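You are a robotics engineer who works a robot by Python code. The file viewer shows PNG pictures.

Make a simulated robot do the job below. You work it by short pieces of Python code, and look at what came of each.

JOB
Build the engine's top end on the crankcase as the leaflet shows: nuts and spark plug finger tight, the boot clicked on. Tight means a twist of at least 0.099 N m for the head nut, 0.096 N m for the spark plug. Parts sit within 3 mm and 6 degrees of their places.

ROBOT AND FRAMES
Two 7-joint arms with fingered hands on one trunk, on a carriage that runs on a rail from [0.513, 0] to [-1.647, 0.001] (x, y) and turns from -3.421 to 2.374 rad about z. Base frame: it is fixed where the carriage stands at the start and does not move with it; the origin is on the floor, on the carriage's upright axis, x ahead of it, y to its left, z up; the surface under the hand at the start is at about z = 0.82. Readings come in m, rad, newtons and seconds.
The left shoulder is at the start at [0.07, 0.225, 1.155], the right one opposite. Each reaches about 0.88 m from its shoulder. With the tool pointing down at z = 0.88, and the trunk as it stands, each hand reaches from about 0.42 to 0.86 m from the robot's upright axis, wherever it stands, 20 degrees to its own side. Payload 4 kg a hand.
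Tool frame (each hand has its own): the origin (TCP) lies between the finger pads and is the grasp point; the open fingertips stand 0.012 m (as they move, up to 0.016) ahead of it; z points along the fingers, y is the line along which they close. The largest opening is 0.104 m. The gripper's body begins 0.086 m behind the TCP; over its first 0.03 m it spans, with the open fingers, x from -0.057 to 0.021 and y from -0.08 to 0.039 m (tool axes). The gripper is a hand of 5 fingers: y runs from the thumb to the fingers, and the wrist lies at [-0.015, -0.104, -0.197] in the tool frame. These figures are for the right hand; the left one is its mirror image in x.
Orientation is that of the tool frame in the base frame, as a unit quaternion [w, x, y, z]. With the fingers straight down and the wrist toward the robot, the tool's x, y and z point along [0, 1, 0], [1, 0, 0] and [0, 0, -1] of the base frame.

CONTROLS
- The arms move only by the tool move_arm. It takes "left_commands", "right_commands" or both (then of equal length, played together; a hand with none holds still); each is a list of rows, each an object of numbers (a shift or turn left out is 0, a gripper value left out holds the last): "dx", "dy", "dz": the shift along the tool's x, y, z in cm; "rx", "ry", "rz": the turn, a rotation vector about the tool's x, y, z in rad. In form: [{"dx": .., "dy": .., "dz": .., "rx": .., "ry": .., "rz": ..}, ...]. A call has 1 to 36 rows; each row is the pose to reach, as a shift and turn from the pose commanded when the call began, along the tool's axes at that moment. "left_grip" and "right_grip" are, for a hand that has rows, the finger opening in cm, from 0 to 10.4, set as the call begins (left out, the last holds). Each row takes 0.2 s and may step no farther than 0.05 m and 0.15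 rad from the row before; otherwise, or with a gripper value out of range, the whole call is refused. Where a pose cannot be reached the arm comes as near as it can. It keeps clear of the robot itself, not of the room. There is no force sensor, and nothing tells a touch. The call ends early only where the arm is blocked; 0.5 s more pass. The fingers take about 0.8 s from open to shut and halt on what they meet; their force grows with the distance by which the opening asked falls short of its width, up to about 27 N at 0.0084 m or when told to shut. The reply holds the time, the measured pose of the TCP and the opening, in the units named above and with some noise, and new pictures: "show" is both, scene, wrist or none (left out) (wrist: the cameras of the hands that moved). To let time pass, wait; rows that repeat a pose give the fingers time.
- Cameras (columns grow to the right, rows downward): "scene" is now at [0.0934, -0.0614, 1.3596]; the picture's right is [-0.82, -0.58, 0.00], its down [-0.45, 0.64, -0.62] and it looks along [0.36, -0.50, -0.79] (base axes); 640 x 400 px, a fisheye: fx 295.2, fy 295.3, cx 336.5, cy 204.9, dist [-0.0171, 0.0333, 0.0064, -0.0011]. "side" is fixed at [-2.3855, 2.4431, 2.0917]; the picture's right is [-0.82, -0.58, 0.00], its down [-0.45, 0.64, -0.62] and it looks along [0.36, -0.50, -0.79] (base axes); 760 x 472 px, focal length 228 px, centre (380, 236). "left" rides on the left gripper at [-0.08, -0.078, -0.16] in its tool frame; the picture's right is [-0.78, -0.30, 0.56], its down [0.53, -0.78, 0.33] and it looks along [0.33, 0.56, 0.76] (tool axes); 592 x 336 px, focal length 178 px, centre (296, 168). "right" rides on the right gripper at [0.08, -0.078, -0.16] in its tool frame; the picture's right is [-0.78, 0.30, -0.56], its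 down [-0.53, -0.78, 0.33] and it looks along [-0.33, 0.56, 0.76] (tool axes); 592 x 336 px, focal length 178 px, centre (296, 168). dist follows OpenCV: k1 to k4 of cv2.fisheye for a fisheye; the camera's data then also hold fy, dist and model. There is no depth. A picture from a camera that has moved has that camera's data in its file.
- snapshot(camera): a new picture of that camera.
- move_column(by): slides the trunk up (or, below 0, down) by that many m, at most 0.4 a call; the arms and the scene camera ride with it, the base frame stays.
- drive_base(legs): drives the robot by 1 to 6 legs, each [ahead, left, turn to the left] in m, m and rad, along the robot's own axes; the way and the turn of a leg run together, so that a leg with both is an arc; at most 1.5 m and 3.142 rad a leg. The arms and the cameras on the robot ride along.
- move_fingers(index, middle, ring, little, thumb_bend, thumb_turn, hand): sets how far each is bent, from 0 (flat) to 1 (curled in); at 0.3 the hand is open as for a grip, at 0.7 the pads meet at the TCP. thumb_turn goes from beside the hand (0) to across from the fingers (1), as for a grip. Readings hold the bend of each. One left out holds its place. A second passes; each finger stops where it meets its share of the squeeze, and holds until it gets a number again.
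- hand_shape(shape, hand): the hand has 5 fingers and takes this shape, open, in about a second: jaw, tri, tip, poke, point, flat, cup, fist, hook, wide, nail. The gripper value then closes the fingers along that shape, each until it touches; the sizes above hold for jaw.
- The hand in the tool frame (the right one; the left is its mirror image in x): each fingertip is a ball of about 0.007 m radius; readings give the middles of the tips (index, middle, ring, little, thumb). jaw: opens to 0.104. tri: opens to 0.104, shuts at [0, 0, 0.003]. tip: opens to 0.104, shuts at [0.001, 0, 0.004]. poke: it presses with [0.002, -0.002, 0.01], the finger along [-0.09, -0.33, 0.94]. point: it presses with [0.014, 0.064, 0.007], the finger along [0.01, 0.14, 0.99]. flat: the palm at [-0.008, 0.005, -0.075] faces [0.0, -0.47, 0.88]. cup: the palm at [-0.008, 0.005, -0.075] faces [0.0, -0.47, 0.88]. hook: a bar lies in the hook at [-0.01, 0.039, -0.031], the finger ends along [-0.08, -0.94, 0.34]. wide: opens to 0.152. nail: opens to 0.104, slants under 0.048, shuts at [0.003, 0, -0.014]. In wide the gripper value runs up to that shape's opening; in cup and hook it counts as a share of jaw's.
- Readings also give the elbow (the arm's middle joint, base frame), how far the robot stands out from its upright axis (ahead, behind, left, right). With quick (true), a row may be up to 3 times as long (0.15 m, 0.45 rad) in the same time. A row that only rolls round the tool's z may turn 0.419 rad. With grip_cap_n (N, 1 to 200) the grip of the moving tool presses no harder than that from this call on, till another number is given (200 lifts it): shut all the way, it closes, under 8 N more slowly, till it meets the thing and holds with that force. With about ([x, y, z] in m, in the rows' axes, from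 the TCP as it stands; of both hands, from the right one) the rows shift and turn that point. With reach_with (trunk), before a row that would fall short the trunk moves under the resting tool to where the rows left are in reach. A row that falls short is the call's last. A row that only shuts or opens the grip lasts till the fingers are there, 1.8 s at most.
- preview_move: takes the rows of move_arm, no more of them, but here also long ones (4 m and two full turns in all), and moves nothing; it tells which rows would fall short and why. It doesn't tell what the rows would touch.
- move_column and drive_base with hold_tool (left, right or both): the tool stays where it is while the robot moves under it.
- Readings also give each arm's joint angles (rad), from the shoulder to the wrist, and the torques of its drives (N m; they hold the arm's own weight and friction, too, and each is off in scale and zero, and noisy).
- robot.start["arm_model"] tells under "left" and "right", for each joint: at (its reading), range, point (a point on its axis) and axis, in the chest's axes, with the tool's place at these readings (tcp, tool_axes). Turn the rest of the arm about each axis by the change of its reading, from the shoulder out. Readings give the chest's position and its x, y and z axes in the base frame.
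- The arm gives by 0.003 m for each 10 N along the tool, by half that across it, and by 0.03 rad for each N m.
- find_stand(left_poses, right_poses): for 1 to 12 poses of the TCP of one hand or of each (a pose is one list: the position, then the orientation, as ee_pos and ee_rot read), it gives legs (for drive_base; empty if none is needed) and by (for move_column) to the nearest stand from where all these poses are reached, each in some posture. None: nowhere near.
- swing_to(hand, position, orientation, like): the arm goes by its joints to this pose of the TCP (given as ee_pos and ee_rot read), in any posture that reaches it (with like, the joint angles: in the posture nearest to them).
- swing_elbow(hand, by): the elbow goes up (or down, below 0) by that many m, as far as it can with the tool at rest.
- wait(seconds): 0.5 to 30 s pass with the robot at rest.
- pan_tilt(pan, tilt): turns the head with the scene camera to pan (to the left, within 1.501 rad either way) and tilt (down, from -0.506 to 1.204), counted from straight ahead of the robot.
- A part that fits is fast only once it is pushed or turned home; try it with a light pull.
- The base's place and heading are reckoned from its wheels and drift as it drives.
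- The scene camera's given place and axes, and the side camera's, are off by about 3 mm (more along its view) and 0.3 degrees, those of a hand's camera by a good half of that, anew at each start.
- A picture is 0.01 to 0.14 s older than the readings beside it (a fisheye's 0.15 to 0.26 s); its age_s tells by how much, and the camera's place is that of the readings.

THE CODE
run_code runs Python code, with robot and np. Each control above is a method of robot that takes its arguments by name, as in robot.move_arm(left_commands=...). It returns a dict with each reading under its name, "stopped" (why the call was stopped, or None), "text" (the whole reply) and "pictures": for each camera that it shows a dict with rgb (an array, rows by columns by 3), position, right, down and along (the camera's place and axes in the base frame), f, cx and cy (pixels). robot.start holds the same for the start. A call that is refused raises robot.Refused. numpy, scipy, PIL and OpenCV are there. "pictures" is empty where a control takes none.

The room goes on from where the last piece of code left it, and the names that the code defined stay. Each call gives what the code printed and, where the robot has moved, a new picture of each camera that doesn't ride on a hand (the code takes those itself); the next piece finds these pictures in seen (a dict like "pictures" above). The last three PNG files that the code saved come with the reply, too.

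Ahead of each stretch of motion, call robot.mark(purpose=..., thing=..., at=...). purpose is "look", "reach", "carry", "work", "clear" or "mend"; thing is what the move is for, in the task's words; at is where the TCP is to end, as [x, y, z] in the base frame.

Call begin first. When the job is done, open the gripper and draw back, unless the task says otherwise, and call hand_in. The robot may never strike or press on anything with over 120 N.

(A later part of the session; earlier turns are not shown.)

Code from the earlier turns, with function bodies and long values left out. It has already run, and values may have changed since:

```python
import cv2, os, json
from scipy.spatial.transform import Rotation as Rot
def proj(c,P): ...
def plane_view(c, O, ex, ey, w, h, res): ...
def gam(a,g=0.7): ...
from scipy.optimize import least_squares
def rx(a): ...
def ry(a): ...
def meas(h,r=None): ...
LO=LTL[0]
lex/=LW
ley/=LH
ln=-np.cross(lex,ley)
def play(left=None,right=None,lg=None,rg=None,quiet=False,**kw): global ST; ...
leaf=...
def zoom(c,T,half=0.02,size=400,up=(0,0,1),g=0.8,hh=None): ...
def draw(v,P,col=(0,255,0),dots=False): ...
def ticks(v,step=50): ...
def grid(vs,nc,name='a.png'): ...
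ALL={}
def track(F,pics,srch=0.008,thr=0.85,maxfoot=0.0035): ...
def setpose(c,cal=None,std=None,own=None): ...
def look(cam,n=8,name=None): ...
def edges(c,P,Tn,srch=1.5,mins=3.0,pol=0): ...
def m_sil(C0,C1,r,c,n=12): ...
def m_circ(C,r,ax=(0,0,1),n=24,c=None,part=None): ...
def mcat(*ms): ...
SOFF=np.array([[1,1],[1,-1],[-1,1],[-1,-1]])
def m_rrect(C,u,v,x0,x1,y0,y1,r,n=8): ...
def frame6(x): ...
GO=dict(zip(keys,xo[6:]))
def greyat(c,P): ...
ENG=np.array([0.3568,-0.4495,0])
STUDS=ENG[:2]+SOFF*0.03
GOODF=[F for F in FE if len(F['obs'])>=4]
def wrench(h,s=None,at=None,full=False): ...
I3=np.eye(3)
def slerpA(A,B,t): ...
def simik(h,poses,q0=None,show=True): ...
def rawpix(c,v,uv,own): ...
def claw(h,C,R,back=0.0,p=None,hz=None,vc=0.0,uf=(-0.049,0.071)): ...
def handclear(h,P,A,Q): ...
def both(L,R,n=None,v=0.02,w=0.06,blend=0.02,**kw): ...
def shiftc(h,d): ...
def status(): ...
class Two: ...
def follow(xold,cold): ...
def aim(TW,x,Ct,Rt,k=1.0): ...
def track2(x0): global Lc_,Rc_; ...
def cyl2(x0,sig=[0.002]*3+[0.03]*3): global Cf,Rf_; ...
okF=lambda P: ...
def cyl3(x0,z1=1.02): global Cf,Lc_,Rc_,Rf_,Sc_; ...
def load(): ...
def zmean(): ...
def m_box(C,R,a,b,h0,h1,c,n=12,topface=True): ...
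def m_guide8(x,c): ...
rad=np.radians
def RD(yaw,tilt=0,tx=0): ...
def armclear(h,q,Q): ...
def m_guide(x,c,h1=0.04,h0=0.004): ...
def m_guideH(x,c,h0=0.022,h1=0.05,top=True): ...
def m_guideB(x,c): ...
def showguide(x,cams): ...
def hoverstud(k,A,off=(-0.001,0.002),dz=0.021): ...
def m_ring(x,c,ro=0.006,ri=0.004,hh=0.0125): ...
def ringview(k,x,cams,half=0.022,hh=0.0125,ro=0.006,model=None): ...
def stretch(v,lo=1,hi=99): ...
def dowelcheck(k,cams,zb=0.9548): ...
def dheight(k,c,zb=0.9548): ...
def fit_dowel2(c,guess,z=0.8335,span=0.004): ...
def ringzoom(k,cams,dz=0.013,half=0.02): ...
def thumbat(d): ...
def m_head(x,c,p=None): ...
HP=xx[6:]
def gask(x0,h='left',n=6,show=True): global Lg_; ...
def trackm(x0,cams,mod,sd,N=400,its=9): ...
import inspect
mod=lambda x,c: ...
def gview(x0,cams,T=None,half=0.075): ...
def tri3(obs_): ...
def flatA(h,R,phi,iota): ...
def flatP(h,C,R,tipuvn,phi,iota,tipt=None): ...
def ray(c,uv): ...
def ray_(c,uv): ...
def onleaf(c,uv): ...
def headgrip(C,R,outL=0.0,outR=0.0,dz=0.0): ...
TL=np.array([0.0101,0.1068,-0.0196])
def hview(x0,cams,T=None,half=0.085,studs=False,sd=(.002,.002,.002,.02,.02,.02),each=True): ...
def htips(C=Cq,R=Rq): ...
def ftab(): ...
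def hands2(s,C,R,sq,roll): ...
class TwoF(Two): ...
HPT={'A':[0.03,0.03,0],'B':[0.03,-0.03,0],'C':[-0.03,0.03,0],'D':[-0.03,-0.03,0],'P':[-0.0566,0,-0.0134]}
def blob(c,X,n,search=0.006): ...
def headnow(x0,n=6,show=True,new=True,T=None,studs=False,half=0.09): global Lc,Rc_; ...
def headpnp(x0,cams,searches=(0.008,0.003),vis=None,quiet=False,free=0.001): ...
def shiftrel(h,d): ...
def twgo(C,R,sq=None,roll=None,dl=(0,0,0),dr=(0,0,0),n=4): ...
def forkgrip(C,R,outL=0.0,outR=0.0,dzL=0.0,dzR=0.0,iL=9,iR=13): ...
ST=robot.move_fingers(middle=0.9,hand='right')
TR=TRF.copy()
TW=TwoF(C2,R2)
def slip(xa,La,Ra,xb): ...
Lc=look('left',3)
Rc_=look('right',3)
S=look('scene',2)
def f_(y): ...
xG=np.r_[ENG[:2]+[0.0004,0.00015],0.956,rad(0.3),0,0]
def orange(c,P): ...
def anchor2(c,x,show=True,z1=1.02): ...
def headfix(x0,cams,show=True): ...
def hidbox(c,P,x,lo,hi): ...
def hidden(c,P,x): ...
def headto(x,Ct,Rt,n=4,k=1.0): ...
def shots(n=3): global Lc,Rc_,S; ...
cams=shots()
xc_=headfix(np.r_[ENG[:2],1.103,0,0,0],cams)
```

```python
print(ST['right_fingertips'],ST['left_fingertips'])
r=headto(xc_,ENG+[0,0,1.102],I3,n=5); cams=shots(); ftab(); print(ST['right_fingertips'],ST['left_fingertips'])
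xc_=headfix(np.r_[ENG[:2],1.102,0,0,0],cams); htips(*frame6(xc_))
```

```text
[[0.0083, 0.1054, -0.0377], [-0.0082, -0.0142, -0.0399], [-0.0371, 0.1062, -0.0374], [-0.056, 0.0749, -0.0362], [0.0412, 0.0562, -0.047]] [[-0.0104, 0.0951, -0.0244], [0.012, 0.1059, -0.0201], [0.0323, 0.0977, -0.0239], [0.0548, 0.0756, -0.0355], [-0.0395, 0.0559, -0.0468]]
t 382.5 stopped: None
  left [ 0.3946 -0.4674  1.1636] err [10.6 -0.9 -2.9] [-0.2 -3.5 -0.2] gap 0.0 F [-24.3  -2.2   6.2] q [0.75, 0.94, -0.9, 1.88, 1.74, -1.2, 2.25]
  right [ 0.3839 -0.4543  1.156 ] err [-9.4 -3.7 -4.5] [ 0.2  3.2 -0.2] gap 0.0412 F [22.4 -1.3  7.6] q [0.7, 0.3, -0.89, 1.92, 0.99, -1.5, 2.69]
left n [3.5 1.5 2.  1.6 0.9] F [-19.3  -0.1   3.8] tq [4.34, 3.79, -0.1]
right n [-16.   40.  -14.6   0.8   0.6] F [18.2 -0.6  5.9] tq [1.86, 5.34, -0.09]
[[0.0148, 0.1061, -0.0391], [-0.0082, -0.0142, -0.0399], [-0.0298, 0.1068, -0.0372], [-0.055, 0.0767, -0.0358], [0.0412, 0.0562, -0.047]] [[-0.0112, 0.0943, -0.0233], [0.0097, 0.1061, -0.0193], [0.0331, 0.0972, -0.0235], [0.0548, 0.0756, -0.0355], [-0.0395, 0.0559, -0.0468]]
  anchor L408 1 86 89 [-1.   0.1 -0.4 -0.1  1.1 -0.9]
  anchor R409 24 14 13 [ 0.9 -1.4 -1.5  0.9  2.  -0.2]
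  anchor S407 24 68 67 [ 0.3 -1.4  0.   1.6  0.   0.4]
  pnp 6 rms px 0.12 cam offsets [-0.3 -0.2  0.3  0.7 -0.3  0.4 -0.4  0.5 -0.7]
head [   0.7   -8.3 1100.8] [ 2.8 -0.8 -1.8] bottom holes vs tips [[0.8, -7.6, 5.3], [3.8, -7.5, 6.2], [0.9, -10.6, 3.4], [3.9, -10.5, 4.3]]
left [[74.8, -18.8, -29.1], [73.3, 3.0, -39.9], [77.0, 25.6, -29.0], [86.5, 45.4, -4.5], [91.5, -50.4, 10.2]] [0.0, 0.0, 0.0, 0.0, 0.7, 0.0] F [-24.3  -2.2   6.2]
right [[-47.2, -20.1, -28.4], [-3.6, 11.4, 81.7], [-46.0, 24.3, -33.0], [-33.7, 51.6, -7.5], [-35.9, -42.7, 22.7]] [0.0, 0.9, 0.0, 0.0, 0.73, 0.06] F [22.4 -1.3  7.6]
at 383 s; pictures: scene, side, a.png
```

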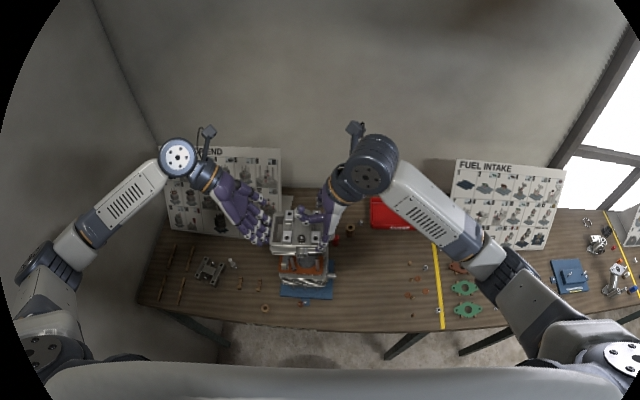

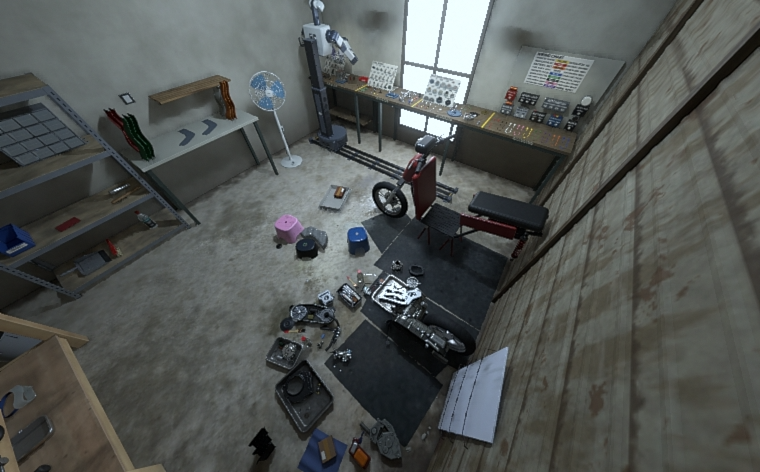

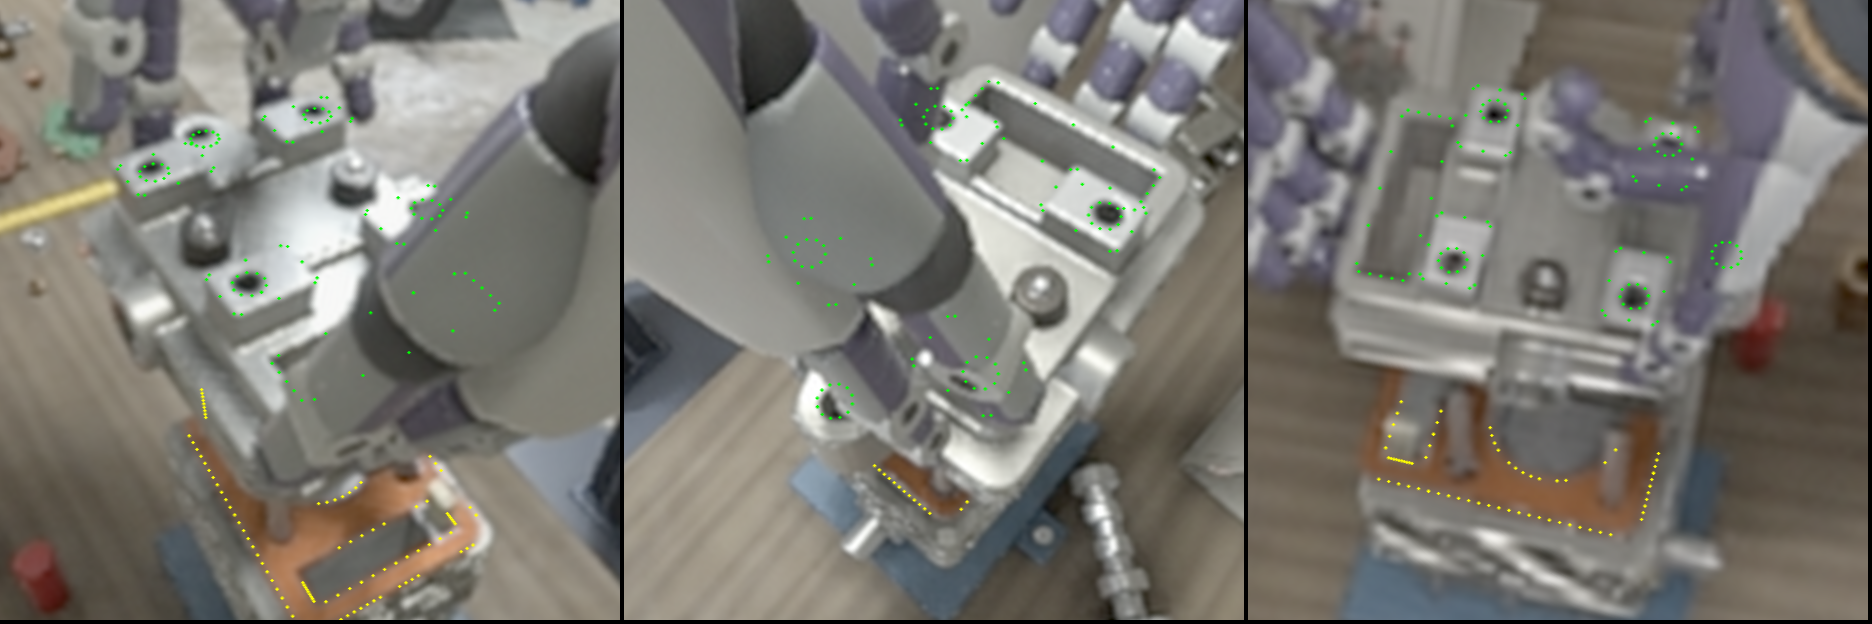

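```python
def lat():
    T=np.array(ST['right_fingertips']); U=np.array(ST['left_fingertips']); return 't %.1f right lateral %.1f left %.1f'%(ST['t'],((T[0,0]+T[2,0])/2+0.0099)*1000,(U[:3,0].mean()-0.01)*1000)
print(lat())
for i in range(2):
    ST=robot.wait(seconds=0.5); print(lat(),ST['right_ee_pos'],ST['left_ee_pos'])
    if i==0: l1=look('left',1); y=headpnp(xc_,[l1],free=1e-5); print(((y[:3]-ENG)*1000).round(1),np.degrees(y[3:]).round(1))
cams=shots(); xc_=headfix(xc_,cams,show=False); htips(*frame6(xc_))
```

```text
t 382.5 right lateral 2.4 left 0.5
t 383.3 right lateral -7.3 left 0.6 [0.384, -0.4548, 1.1563] [0.3937, -0.4674, 1.1638]
  pnp 1 rms px 0.00 cam offsets [-0.  0.  0.]
[   0.1   -4.1 1103.2] [ 3.5 -1.2 -2.3]
t 383.9 right lateral 7.9 left -0.2 [0.384, -0.4546, 1.1564] [0.3939, -0.4678, 1.1636]
  anchor L413 1 85 85 [-0.2 -0.4 -0.2 -0.3  0.8 -3. ]
  anchor R414 17 13 15 [ 0.9 -1.9 -1.6  0.5  1.3 -2.1]
  anchor S412 24 73 71 [-0.5 -1.4 -0.3  1.3 -0.4  0.7]
  pnp 6 rms px 0.15 cam offsets [ 0.1  0.8 -0.3 -0.6  0.  -0.4  0.5 -0.8  0.7]
head [  -2.    -2.5 1100.9] [-0.1  1.6 -1.2] bottom holes vs tips [[-0.9, -1.1, 6.5], [-1.0, -1.1, 4.8], [-0.9, -1.0, 5.2], [-1.0, -1.0, 3.5]]
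left [[79.4, -23.0, -30.1], [76.5, -0.4, -40.2], [78.6, 21.3, -30.0], [86.1, 43.6, -5.5], [95.9, -51.1, 13.0]] [0.0, 0.0, 0.0, 0.0, 0.7, 0.0] F [-23.8  -2.6   7.3]
right [[-40.9, -36.2, -25.7], [-2.3, 8.5, 81.3], [-44.6, 9.8, -33.2], [-33.2, 43.9, -9.1], [-31.0, -49.7, 24.5]] [0.0, 0.9, 0.0, 0.0, 0.73, 0.06] F [22.1 -0.8  6.5]
at 385 s; pictures: scene, side
```

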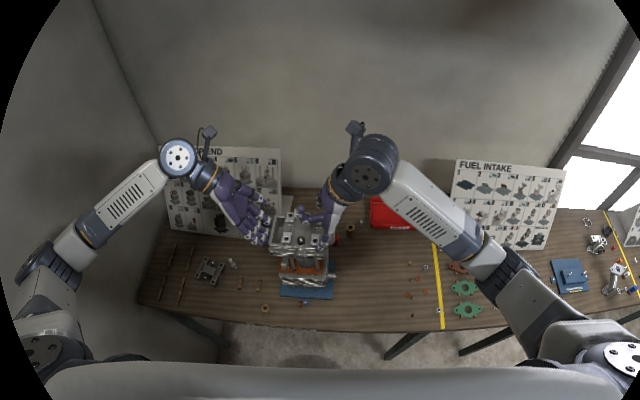

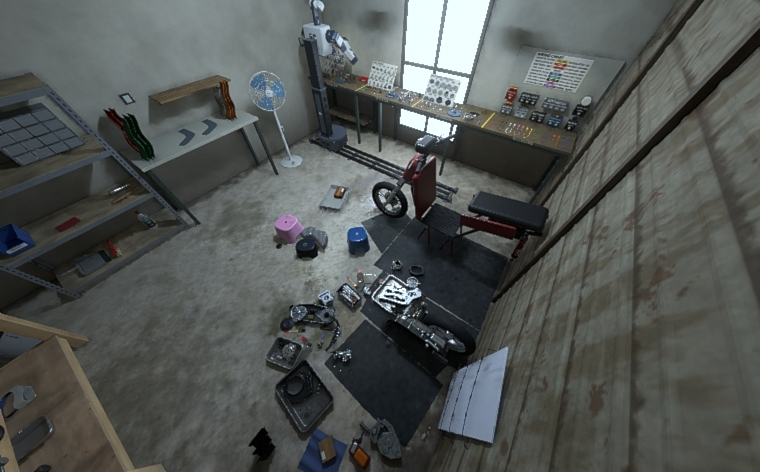

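```python
xm=np.r_[ENG[:2]+[-0.0006,-0.0052],1.1006,rad(1.3),rad(0.4),rad(-1.5)]
C,R=frame6(xm); Q=R.T; Cn=ENG+[0,0,1.1006]+Q@(TW.C-C); Rn=Q@TW.R
ps=[(TW.C+t*(Cn-TW.C),slerpA(TW.R,Rn,t)) for t in (0.3,0.7,1)]+[(Cn+[0,0,-d],Rn) for d in (0.002,0.004,0.0055,0.007,0.008)]
HH=[TW.hands(c,r_,TW.sq,TW.roll) for c,r_ in ps]; r=play(left=[h['left'] for h in HH],right=[h['right'] for h in HH]); TW.C,TW.R=ps[-1]
def load2(): return (wrench('left',at=TL)+wrench('right',at=TR)).round(1)
print(lat(),'load',load2()); cams=shots(2); xc_=headfix(np.r_[ENG[:2],1.096,0,0,0],cams); htips(*frame6(xc_))
```

```text
t 386.7 stopped: None
  left [ 0.397  -0.4638  1.1537] err [10.9 -2.3 -4.1] [ 0.3 -3.7 -0.1] gap 0.0 F [-22.8  -3.1   7.1] q [0.72, 0.95, -0.9, 1.87, 1.76, -1.19, 2.18]
  right [ 0.3843 -0.4518  1.1463] err [-11.2  -6.   -5.2] [-0.3  3.  -0.2] gap 0.0429 F [23.3  1.9  3.6] q [0.69, 0.29, -0.92, 1.93, 0.93, -1.5, 2.73]
t 386.7 right lateral -2.4 left 0.4 load [0.3 3.  7.5]
  anchor L417 1 100 102 [-0.5  0.2 -0.9 -0.8 -0.1 -2.5]
  anchor R418 25 16 16 [ 0.7 -0.5 -1.1  4.2  1.7 -1.5]
  anchor S416 24 53 53 [ 0.6 -1.1  0.7  2.2  0.4  0.5]
  pnp 8 rms px 0.14 cam offsets [-0.3  0.2 -0.1  0.1 -0.   0.1  0.2 -0.2  0. ]
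head [   0.6   -1.1 1091.3] [-0.5  2.   0.6] bottom holes vs tips [[0.3, 0.4, -4.0], [-0.2, 0.4, -6.1], [0.3, 0.9, -3.3], [-0.2, 1.0, -5.4]]
left [[82.1, -20.3, -28.8], [76.3, 1.8, -38.9], [78.0, 24.8, -28.7], [86.1, 45.9, -4.4], [94.4, -48.8, 14.9]] [0.0, 0.0, 0.0, 0.0, 0.7, 0.0] F [-22.8  -3.1   7.1]
right [[-44.8, -24.6, -26.8], [-6.4, 11.7, 81.3], [-45.5, 21.2, -35.8], [-36.4, 45.2, -9.8], [-35.6, -47.4, 25.5]] [0.0, 0.9, 0.0, 0.0, 0.73, 0.06] F [23.3  1.9  3.6]
at 387 s; pictures: scene, side, a.png
```

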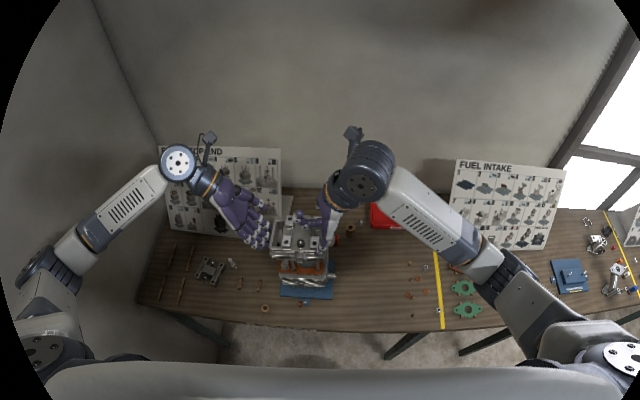

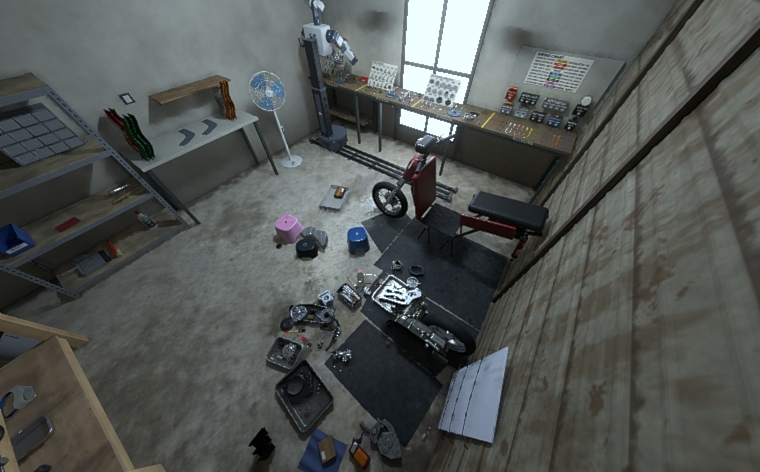

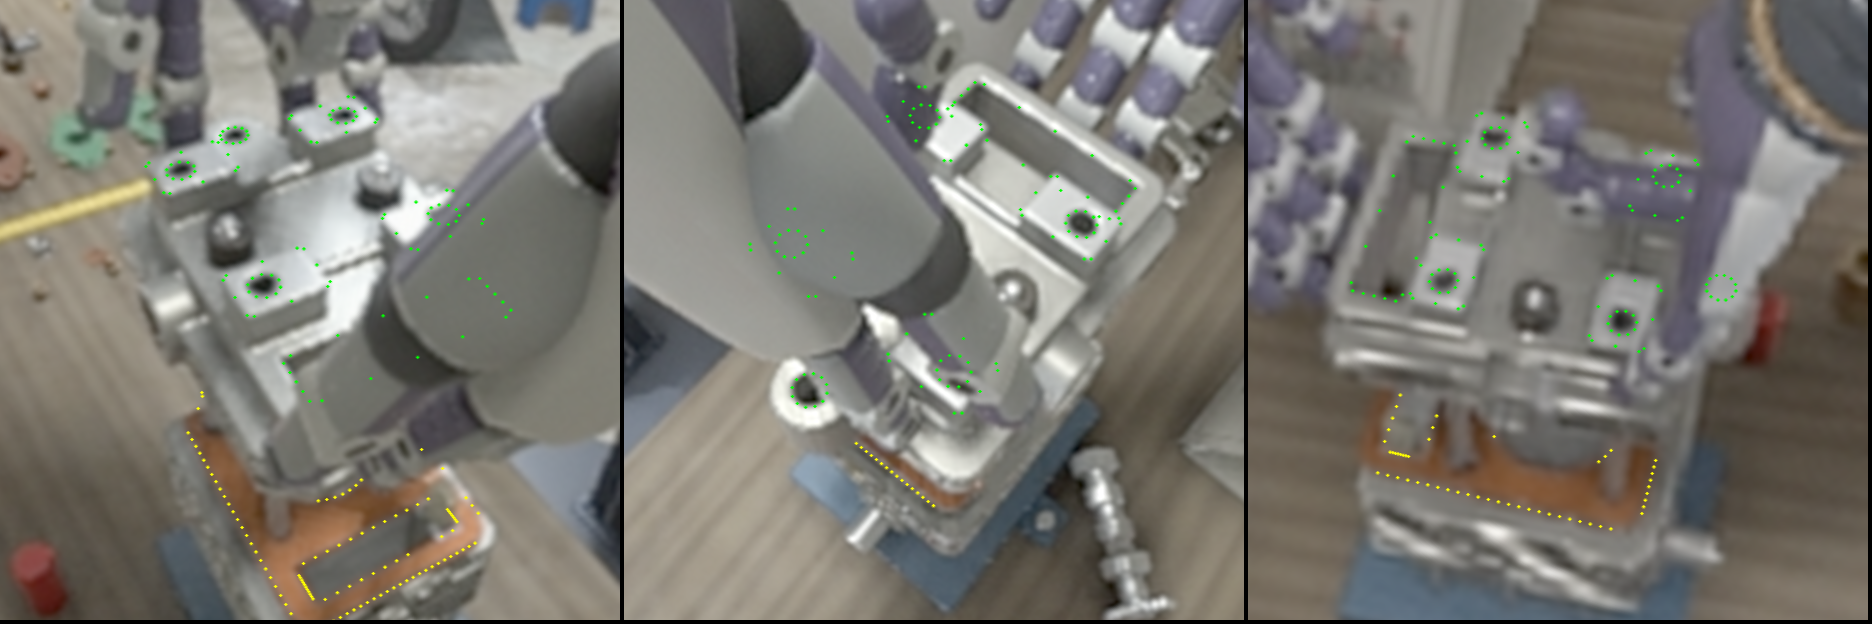

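```python
C,R=frame6(xc_); Q=Rot.from_rotvec([-xc_[4],-xc_[5],-0.5*xc_[3]]).as_matrix(); piv=C+R@[0,0,-0.048]
Cn=piv+Q@(TW.C-piv)+[0,-0.0008,0]; Rn=Q@TW.R; C0_,R0_=TW.C,TW.R
ps=[(C0_+t*(Cn-C0_)+[0,0,-d],slerpA(R0_,Rn,t)) for t,d in ((0.35,0.002),(0.7,0.005),(1,0.010),(1,0.016),(1,0.023),(1,0.030),(1,0.036),(1,0.040))]
HH=[TW.hands(c,r_,TW.sq,TW.roll) for c,r_ in ps]; r=play(left=[h['left'] for h in HH],right=[h['right'] for h in HH]); TW.C,TW.R=ps[-1]
print(lat(),'load',load2()); cams=shots(2); xc_=headpnp(np.r_[ENG[:2],1.052,0,0,0],cams); print(((xc_[:3]-ENG)*1000).round(1),np.degrees(xc_[3:]).round(1)); htips(*frame6(xc_))
```

```text
t 388.9 stopped: None
  left [ 0.3957 -0.4579  1.1153] err [10.8  0.3 -3.2] [-0.1 -3.5  0. ] gap 0.0 F [-22.1  -2.1   5.8] q [0.65, 0.94, -0.92, 1.85, 1.7, -1.11, 2.12]
  right [ 0.3832 -0.4432  1.1063] err [-11.2  -0.6  -5.4] [ 0.4  3.3 -0.9] gap 0.0392 F [23.6 -0.6  5.7] q [0.6, 0.31, -0.95, 1.92, 0.85, -1.41, 2.68]
t 388.9 right lateral 3.6 left 0.1 load [ 1.4 -0.6  7.5]
  pnp 8 rms px 0.14 cam offsets [ 0.4 -0.7 -0.5  0.2  1.1  0.3 -0.6 -0.4  0.2]
[   1.1   -0.1 1051.9] [ 0.4  0.1 -0.4]
left [[80.1, -19.6, -29.3], [75.0, 2.8, -40.2], [78.4, 24.3, -29.6], [85.2, 46.8, -5.5], [92.6, -47.9, 14.4]] [0.0, 0.0, 0.0, 0.0, 0.7, 0.0] F [-22.1  -2.1   5.8]
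right [[-46.4, -22.4, -26.1], [-6.4, 17.3, 80.7], [-45.6, 22.7, -34.8], [-36.2, 52.6, -9.7], [-37.6, -40.4, 24.7]] [0.0, 0.9, 0.0, 0.0, 0.73, 0.06] F [23.6 -0.6  5.7]
at 389 s; pictures: scene, side
```

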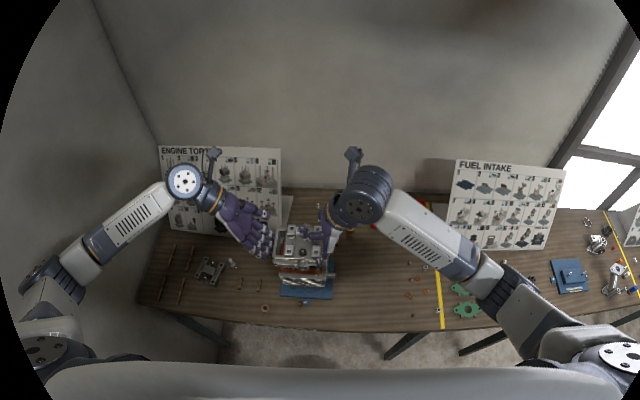

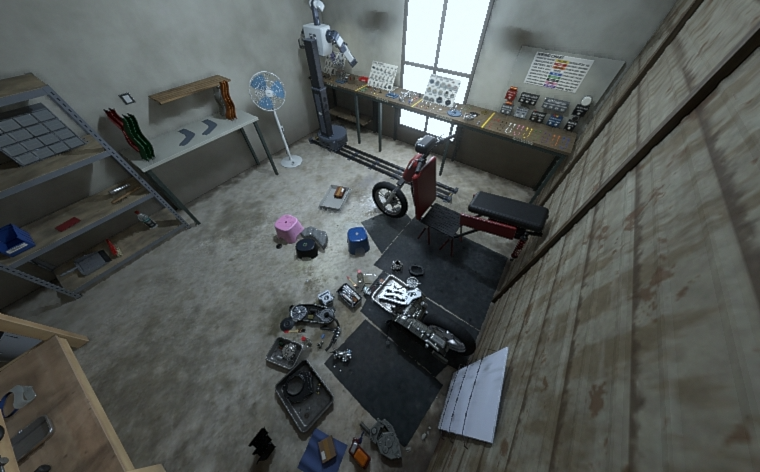

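```python
def reltilt(h,t,Qw):
    """turn one hand about its fingertips; Qw in base axes"""
    p,a=TW.rel[h]; Q=TW.R.T@Qw@TW.R; piv=p+a@t; TW.rel[h]=(piv+Q@(p-piv),Q@a)
C0_=TW.C.copy(); L=[];Rr=[]
for i,d in enumerate((0.003,0.008,0.014,0.020,0.025,0.029,0.032,0.034)):
    if i<4: reltilt('right',TR,rx(rad(1.0))@ry(rad(-0.6))); shiftrel('right',TW.R.T@[0,-0.0008,0])
    H=TW.hands(C0_+[-0.0003,0,-d],TW.R,TW.sq,TW.roll); L.append(H['left']); Rr.append(H['right'])
TW.C=C0_+[-0.0003,0,-0.034]; r=play(left=L,right=Rr)
print(lat(),'load',load2()); cams=shots(2)
HPT.update({'a':[0.045,0.0,0]})
vs=[zoom(c,ENG+[0,0,1.0],0.1,620,g=0.6) for c in cams]
xq=np.r_[ENG[:2],1.018,0,0,0]
for v,c in zip(vs,cams): draw(v,m_head(xq,c)[0],dots=True)
grid(vs,3); htips(*frame6(xq))
```

```text
t 391.3 stopped: None
  left [ 0.3945 -0.4582  1.0805] err [ 9.9 -0.  -4. ] [-0.1 -3.7 -0.2] gap 0.0 F [-23.2  -1.8   5.9] q [0.6, 0.91, -0.94, 1.79, 1.68, -1.07, 2.05]
  right [ 0.3783 -0.4533  1.0732] err [-12.3  -1.8  -6.6] [ 0.4  3.8 -0.8] gap 0.0387 F [27.  -4.1  7.1] q [0.56, 0.32, -0.92, 1.81, 0.92, -1.34, 2.58]
t 391.3 right lateral 3.7 left 0.0 load [ 3.7 -5.   7. ]
left [[80.6, -19.5, -29.5], [75.7, 3.3, -40.2], [77.4, 23.7, -29.5], [85.2, 46.9, -5.6], [92.7, -47.8, 14.3]] [0.0, 0.0, 0.0, 0.0, 0.7, 0.0] F [-23.2  -1.8   5.9]
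right [[-43.8, -26.9, -29.7], [-11.8, 5.1, 81.1], [-46.0, 18.1, -34.0], [-38.2, 44.8, -7.2], [-40.1, -48.8, 19.9]] [0.0, 0.9, 0.0, 0.0, 0.73, 0.06] F [27.  -4.1  7.1]
at 391 s; pictures: scene, side, a.png
```

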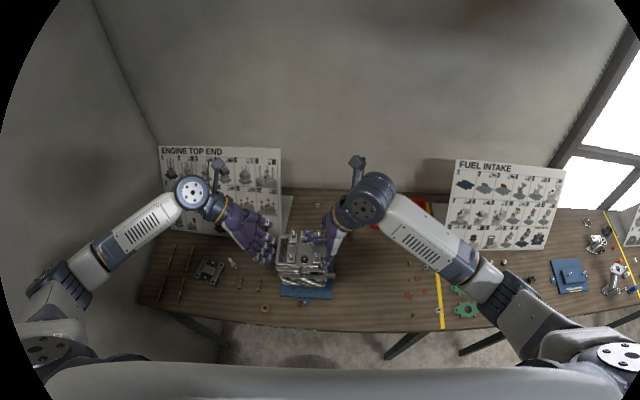

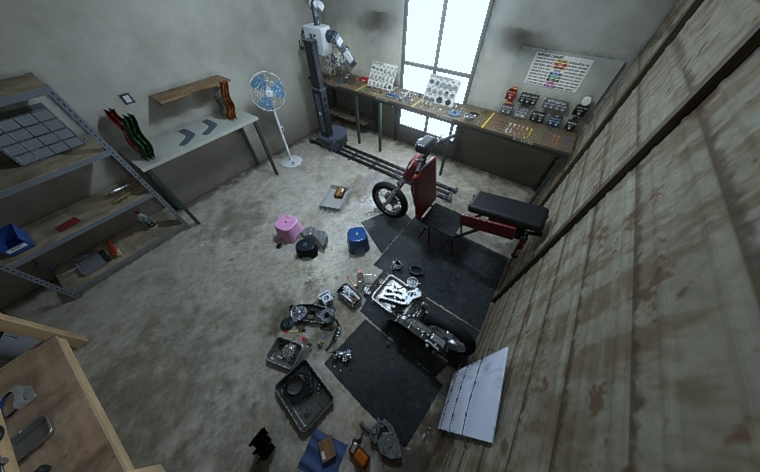

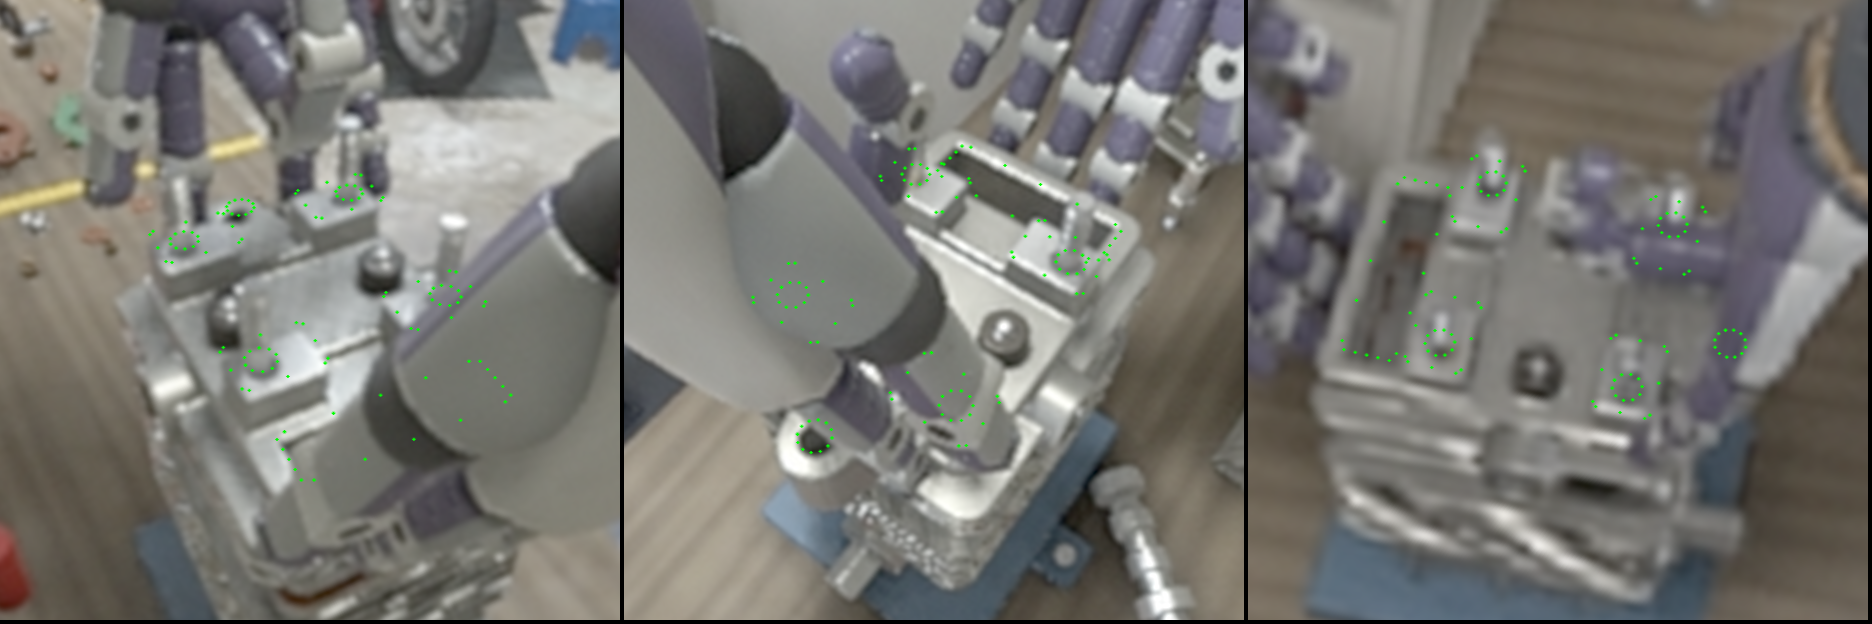

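```python
def zm(): return (meas('left')[0][2]+meas('right')[0][2])/2
z_a=zm(); C0_=TW.C.copy(); L=[];Rr=[]
for i,d in enumerate((0.001,0.003,0.006,0.009,0.012,0.015,0.017,0.018)):
    if i<3: shiftrel('right',TW.R.T@[-0.0012,0.0009,0])
    H=TW.hands(C0_+[0,0,-d],TW.R,TW.sq,TW.roll); L.append(H['left']); Rr.append(H['right'])
TW.C=C0_+[0,0,-0.018]; r=play(left=L,right=Rr)
print(lat(),'load',load2(),'dz',zm()-z_a)
def m_head2(x,c):
    C,R=frame6(x); u,v,n=R.T; p=HP; ms=[m_rrect(C+0.03*i*u,u,v,-p[0],p[0],*((p[1],p[2]) if j>0 else (-p[2],-p[1])),0.0008,5) for i,j in SOFF]
    ms.append(m_rrect(C-p[3]*n,u,v,0.045,0.063,-0.0332,0.0332,0.001,8)); ms.append(m_circ(C-p[5]*n-p[4]*u,0.005,n,12)); return mcat(*ms)
def headz(cams,z0):
    zs=z0+np.arange(-0.01,0.0101,0.0005); sc=[]
    for c in cams:
        g=cv2.GaussianBlur(np.asarray(c['rgb'],np.float32),(0,0),0.7); M=np.minimum(np.sqrt((cv2.Sobel(g,cv2.CV_32F,1,0)**2+cv2.Sobel(g,cv2.CV_32F,0,1)**2).sum(2)),200); s=[]
        for z in zs: uv=proj(c,m_head2(np.r_[ENG[:2]+0.0003,z,0,0,0],c)[0]).astype(np.float32); s.append(cv2.remap(M,uv[None,:,0],uv[None,:,1],cv2.INTER_LINEAR).mean())
        print(c['name'],'z %.4f'%zs[np.argmax(s)],end='  '); sc.append(s)
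    z=zs[np.argmax(np.sum(sc,0))]; print('all',z)
    vs=[zoom(c,ENG+[0,0,0.99],0.09,620,g=0.6) for c in cams]
    for v,c in zip(vs,cams): draw(v,m_head2(np.r_[ENG[:2]+0.0003,z,0,0,0],c)[0],dots=True)
    grid(vs,len(vs)); return z
cams=shots(3); z=headz(cams,1.01)
```

```text
t 393.4 stopped: None
  left [ 0.3926 -0.4577  1.0685] err [8.  0.5 2. ] [-0.2 -2.9  0. ] gap 0.0 F [-17.   -0.8  -4.5] q [0.58, 0.89, -0.94, 1.76, 1.67, -1.06, 2.02]
  right [ 0.3776 -0.4509  1.061 ] err [-9.4 -2.1 -0.8] [-0.4  3.2 -0.1] gap 0.041 F [16.  -0.7 -3. ] q [0.55, 0.34, -0.94, 1.79, 0.92, -1.28, 2.55]
t 393.4 right lateral -2.0 left 0.8 load [ -1.    0.9 -10.1] dz -0.012099999999999778
L429 z 1.0095  R430 z 1.0125  S428 z 1.0065  all 1.0095
at 393 s; pictures: scene, side, a.png
```

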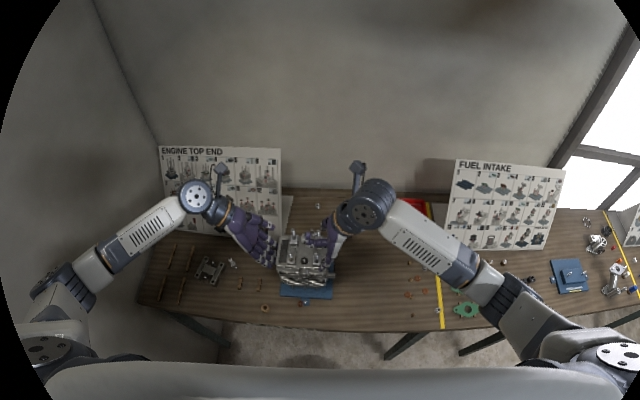

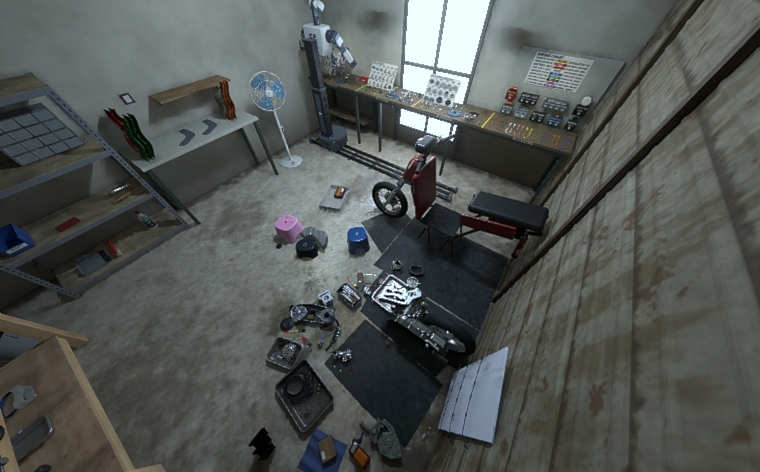

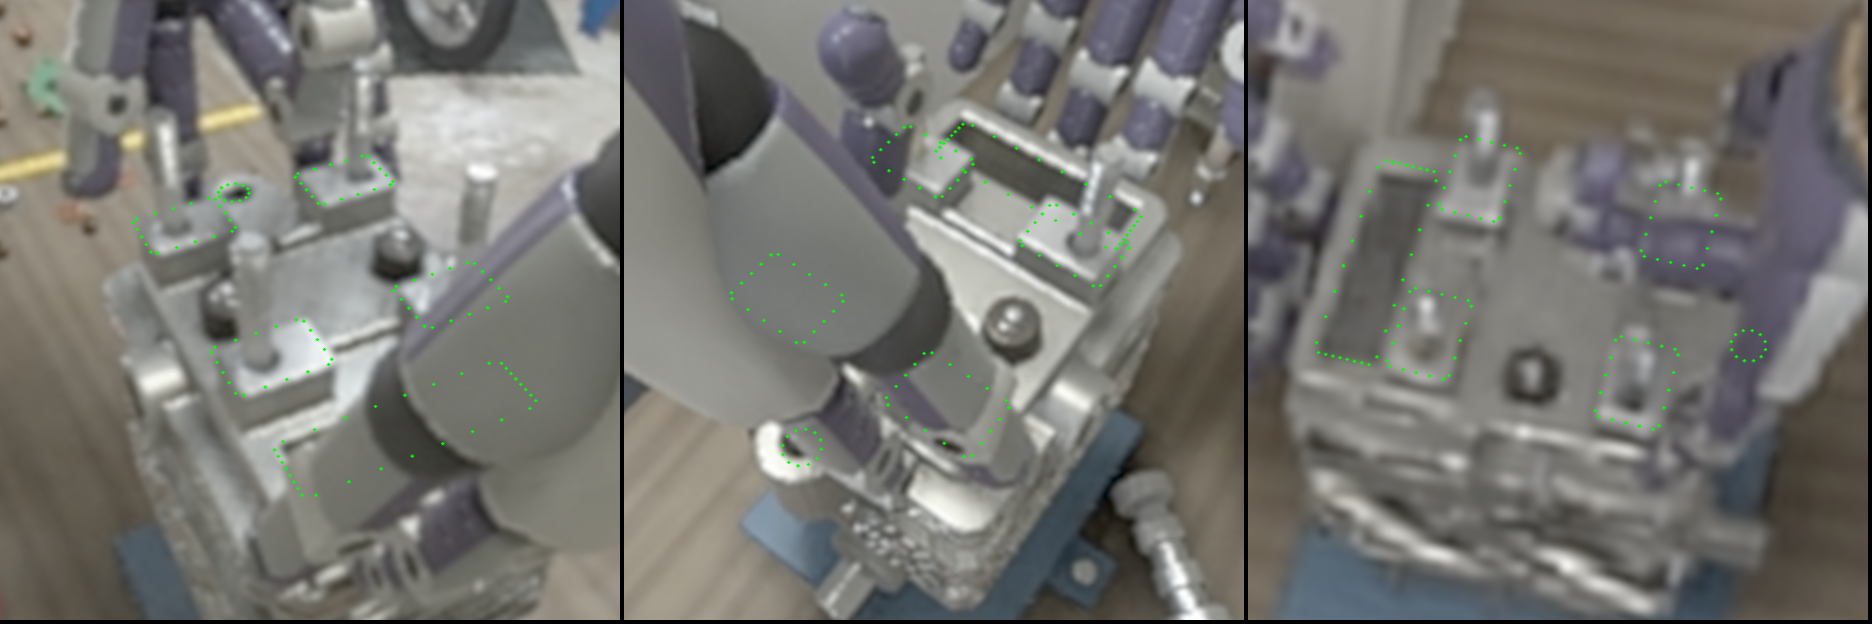

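```python
Lc=look('left',16); Rc_=look('right',16)
def studside(c,k,z0=0.995,z1=1.055,w=0.03,res=0.0001):
    P=np.r_[STUDS[k],1.02]; d=P-c['position']; d[2]=0; d/=np.linalg.norm(d); e1=np.cross(d,[0,0,1.]); O=P-e1*w/2
    a=plane_view(c,np.r_[O[:2],z1],e1,[0,0,-1],w,z1-z0,res).astype(np.float32); lo,hi=np.percentile(a,[0.5,99.5]); a=gam(np.clip((a-lo)/(hi-lo)*255,0,255),0.9).astype(np.uint8).copy()
    for z in np.arange(np.ceil(z0*200)/200,z1,0.005): v=int((z1-z)/res); cv2.line(a,(0,v),(10,v),(255,255,0),1); cv2.putText(a,'%.3f'%z,(12,v+4),cv2.FONT_HERSHEY_PLAIN,0.8,(255,255,0),1)
    el=np.arctan2(c['position'][2]-1.02,np.linalg.norm((P-c['position'])[:2])); cv2.putText(a,'%s %s el %.0f'%(c['name'],'ABCD'[k],np.degrees(el)),(90,15),cv2.FONT_HERSHEY_PLAIN,1,(0,255,0),1)
    return a
grid([studside(Lc,1),studside(Lc,3),studside(Lc,2),studside(Rc_,1),studside(ALL['L357'],1),studside(ALL['R358'],3)],6)
```

```text
at 393 s; pictures: a.png
```

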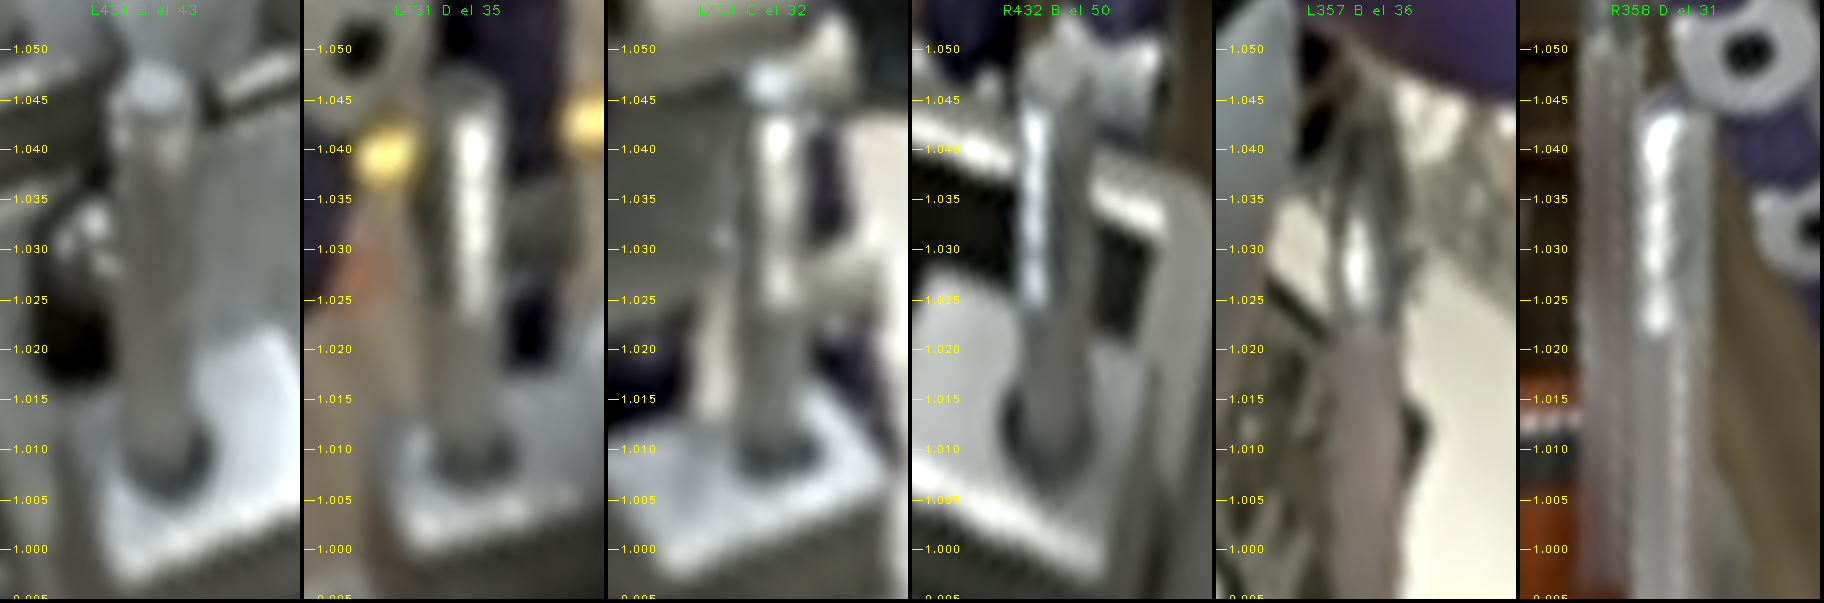

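```python
Ccs=np.array([0.385,-0.56,0.83])
cands=[]
for k,c in ALL.items():
    try:
        d=np.linalg.norm(c['position']-Ccs); uv=proj(c,Ccs)
        if d<0.42 and 40<uv[0]<c['rgb'].shape[1]-40 and 30<uv[1]<c['rgb'].shape[0]-30 and (Ccs-c['position'])@c['along']>0: cands.append((round(float(d),3),k))
    except Exception as e: pass
cands.sort(); print(len(cands),cands[:60])
sel=[k for d,k in cands][::max(1,len(cands)//30)][:30]+['R432','L431']
vs=[]
for k in sel:
    v=zoom(ALL[k],Ccs,0.075,230,g=0.7); cv2.putText(v['rgb'],k,(5,15),cv2.FONT_HERSHEY_PLAIN,1,(255,255,0),1); vs.append(v)
while len(vs)%8: vs.append(np.zeros((230,230,3),np.uint8))
grid(vs,8,'a.png')
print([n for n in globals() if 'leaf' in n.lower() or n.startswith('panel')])
```

```text
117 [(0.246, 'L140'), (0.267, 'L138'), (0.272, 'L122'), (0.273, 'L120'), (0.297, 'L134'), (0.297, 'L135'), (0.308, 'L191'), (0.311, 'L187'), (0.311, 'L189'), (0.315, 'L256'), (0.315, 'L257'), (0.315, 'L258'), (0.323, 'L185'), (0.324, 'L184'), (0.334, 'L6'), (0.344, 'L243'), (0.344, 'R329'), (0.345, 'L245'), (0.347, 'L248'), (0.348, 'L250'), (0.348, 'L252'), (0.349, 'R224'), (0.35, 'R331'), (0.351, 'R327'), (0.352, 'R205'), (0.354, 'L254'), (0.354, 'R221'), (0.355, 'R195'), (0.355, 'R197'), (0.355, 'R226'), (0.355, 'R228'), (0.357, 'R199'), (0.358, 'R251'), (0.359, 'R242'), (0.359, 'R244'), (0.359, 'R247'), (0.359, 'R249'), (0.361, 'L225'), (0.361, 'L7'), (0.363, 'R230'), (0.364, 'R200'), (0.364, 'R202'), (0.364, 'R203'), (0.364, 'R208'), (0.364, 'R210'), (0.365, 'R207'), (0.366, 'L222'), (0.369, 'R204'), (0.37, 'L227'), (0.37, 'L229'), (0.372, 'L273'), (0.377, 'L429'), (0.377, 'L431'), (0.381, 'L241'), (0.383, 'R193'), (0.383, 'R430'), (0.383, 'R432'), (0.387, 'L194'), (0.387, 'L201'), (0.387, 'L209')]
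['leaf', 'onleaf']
at 393 s; pictures: a.png
```

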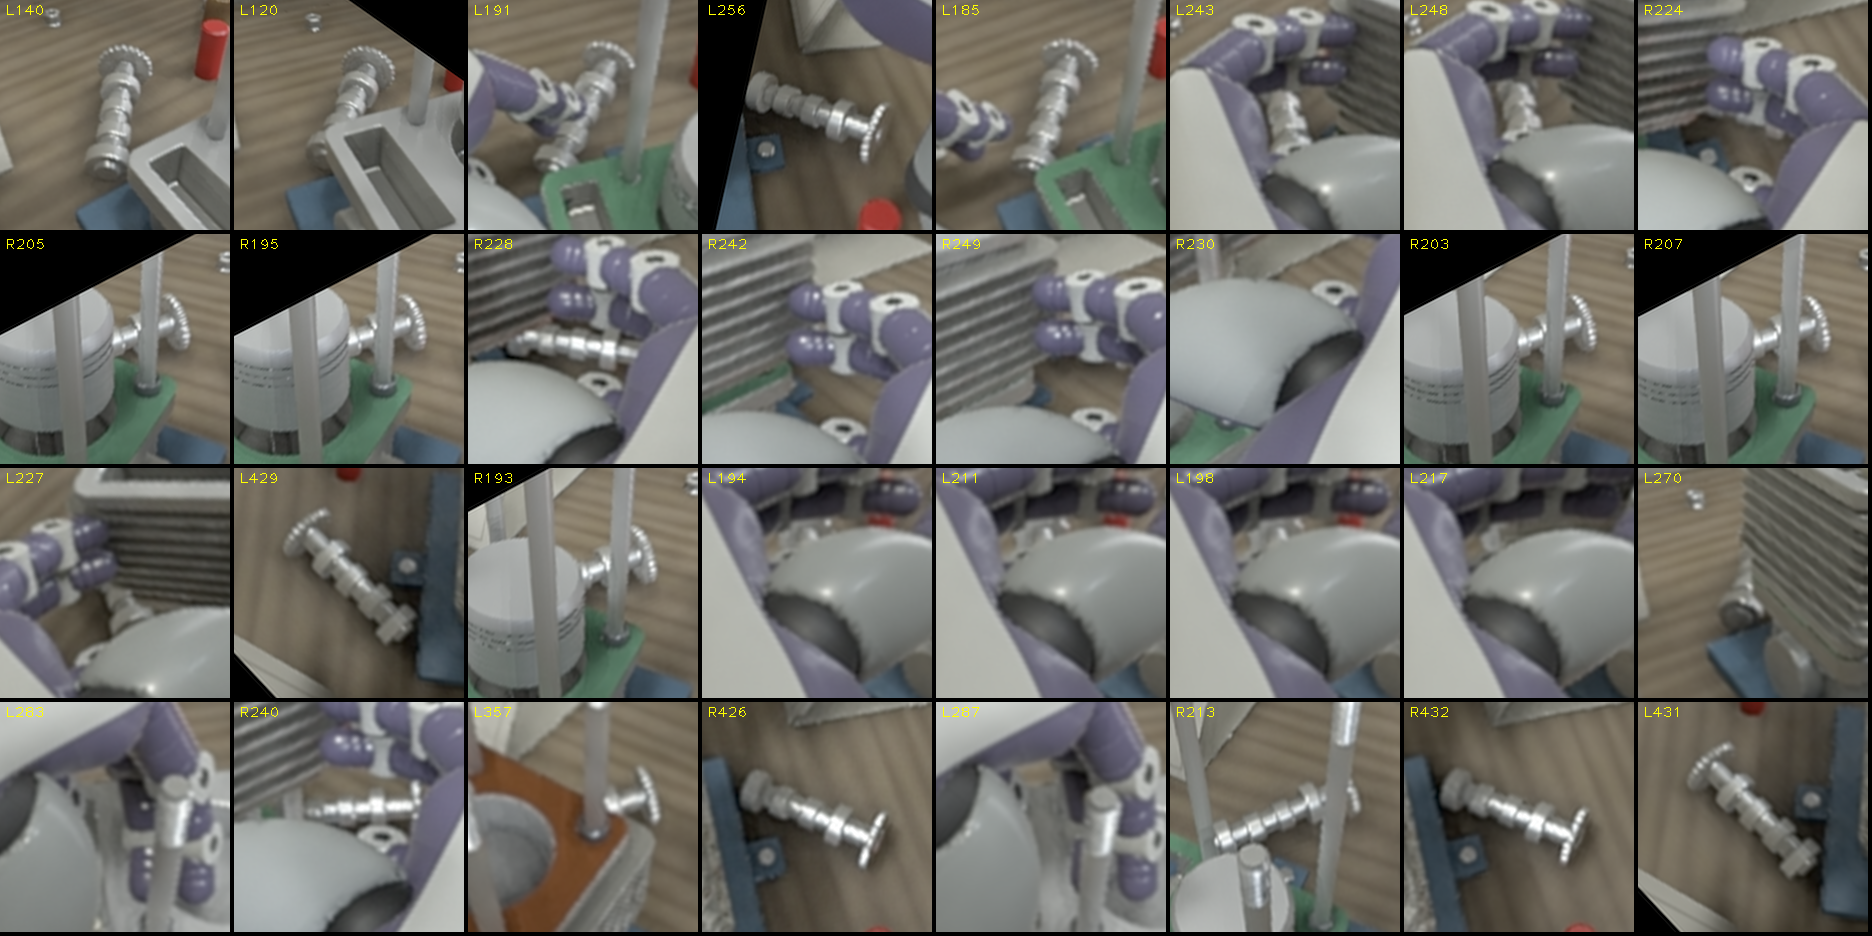

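```python
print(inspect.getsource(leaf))
VS=[stretch(zoom(ALL[k],Ccs,0.062,620,g=0.7),0.5,99.5) for k in ['L140','R432','L431']]
for v in VS: ticks(v,50)
grid(VS,3,'a.png')
# best pictures of the leaflet's panels
def panel_views(P):
    o=[]
    for k,c in ALL.items():
        try:
            d=P-c['position']; r_=np.linalg.norm(d); uv=proj(c,P)
            if d@c['along']>0 and 30<uv[0]<c['rgb'].shape[1]-30 and 25<uv[1]<c['rgb'].shape[0]-25 and (-d@ln)>0:
                ca=(d@c['along'])/r_; o.append((c['f']/r_*np.sqrt(-d@ln/r_)/(ca**1.2 if c['cam']!='scene' else 1),k))
        except Exception: pass
    return sorted(o)[::-1]
ims=[]
for (i,j) in ((2,1),(3,1),(4,1),(5,1),(0,2),(1,2)):
    P=LO+lex*(0.0705*i+0.038)+ley*(0.03+0.093*j+0.046); pv=panel_views(P)[:8]; row=[]
    for s_,k in pv:
        a=plane_view(ALL[k],P-lex*0.04-ley*0.05,lex,ley,0.08,0.1,0.00035).astype(np.uint8).copy(); cv2.putText(a,k,(5,15),cv2.FONT_HERSHEY_PLAIN,1,(255,0,0),1); row.append(a)
    ims+=row
grid(ims[:24],8,'b.png'); grid(ims[24:],8,'c.png')
```

```text
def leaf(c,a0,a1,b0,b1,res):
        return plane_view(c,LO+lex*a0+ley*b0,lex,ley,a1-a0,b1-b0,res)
at 393 s; pictures: a.png, b.png, c.png
```

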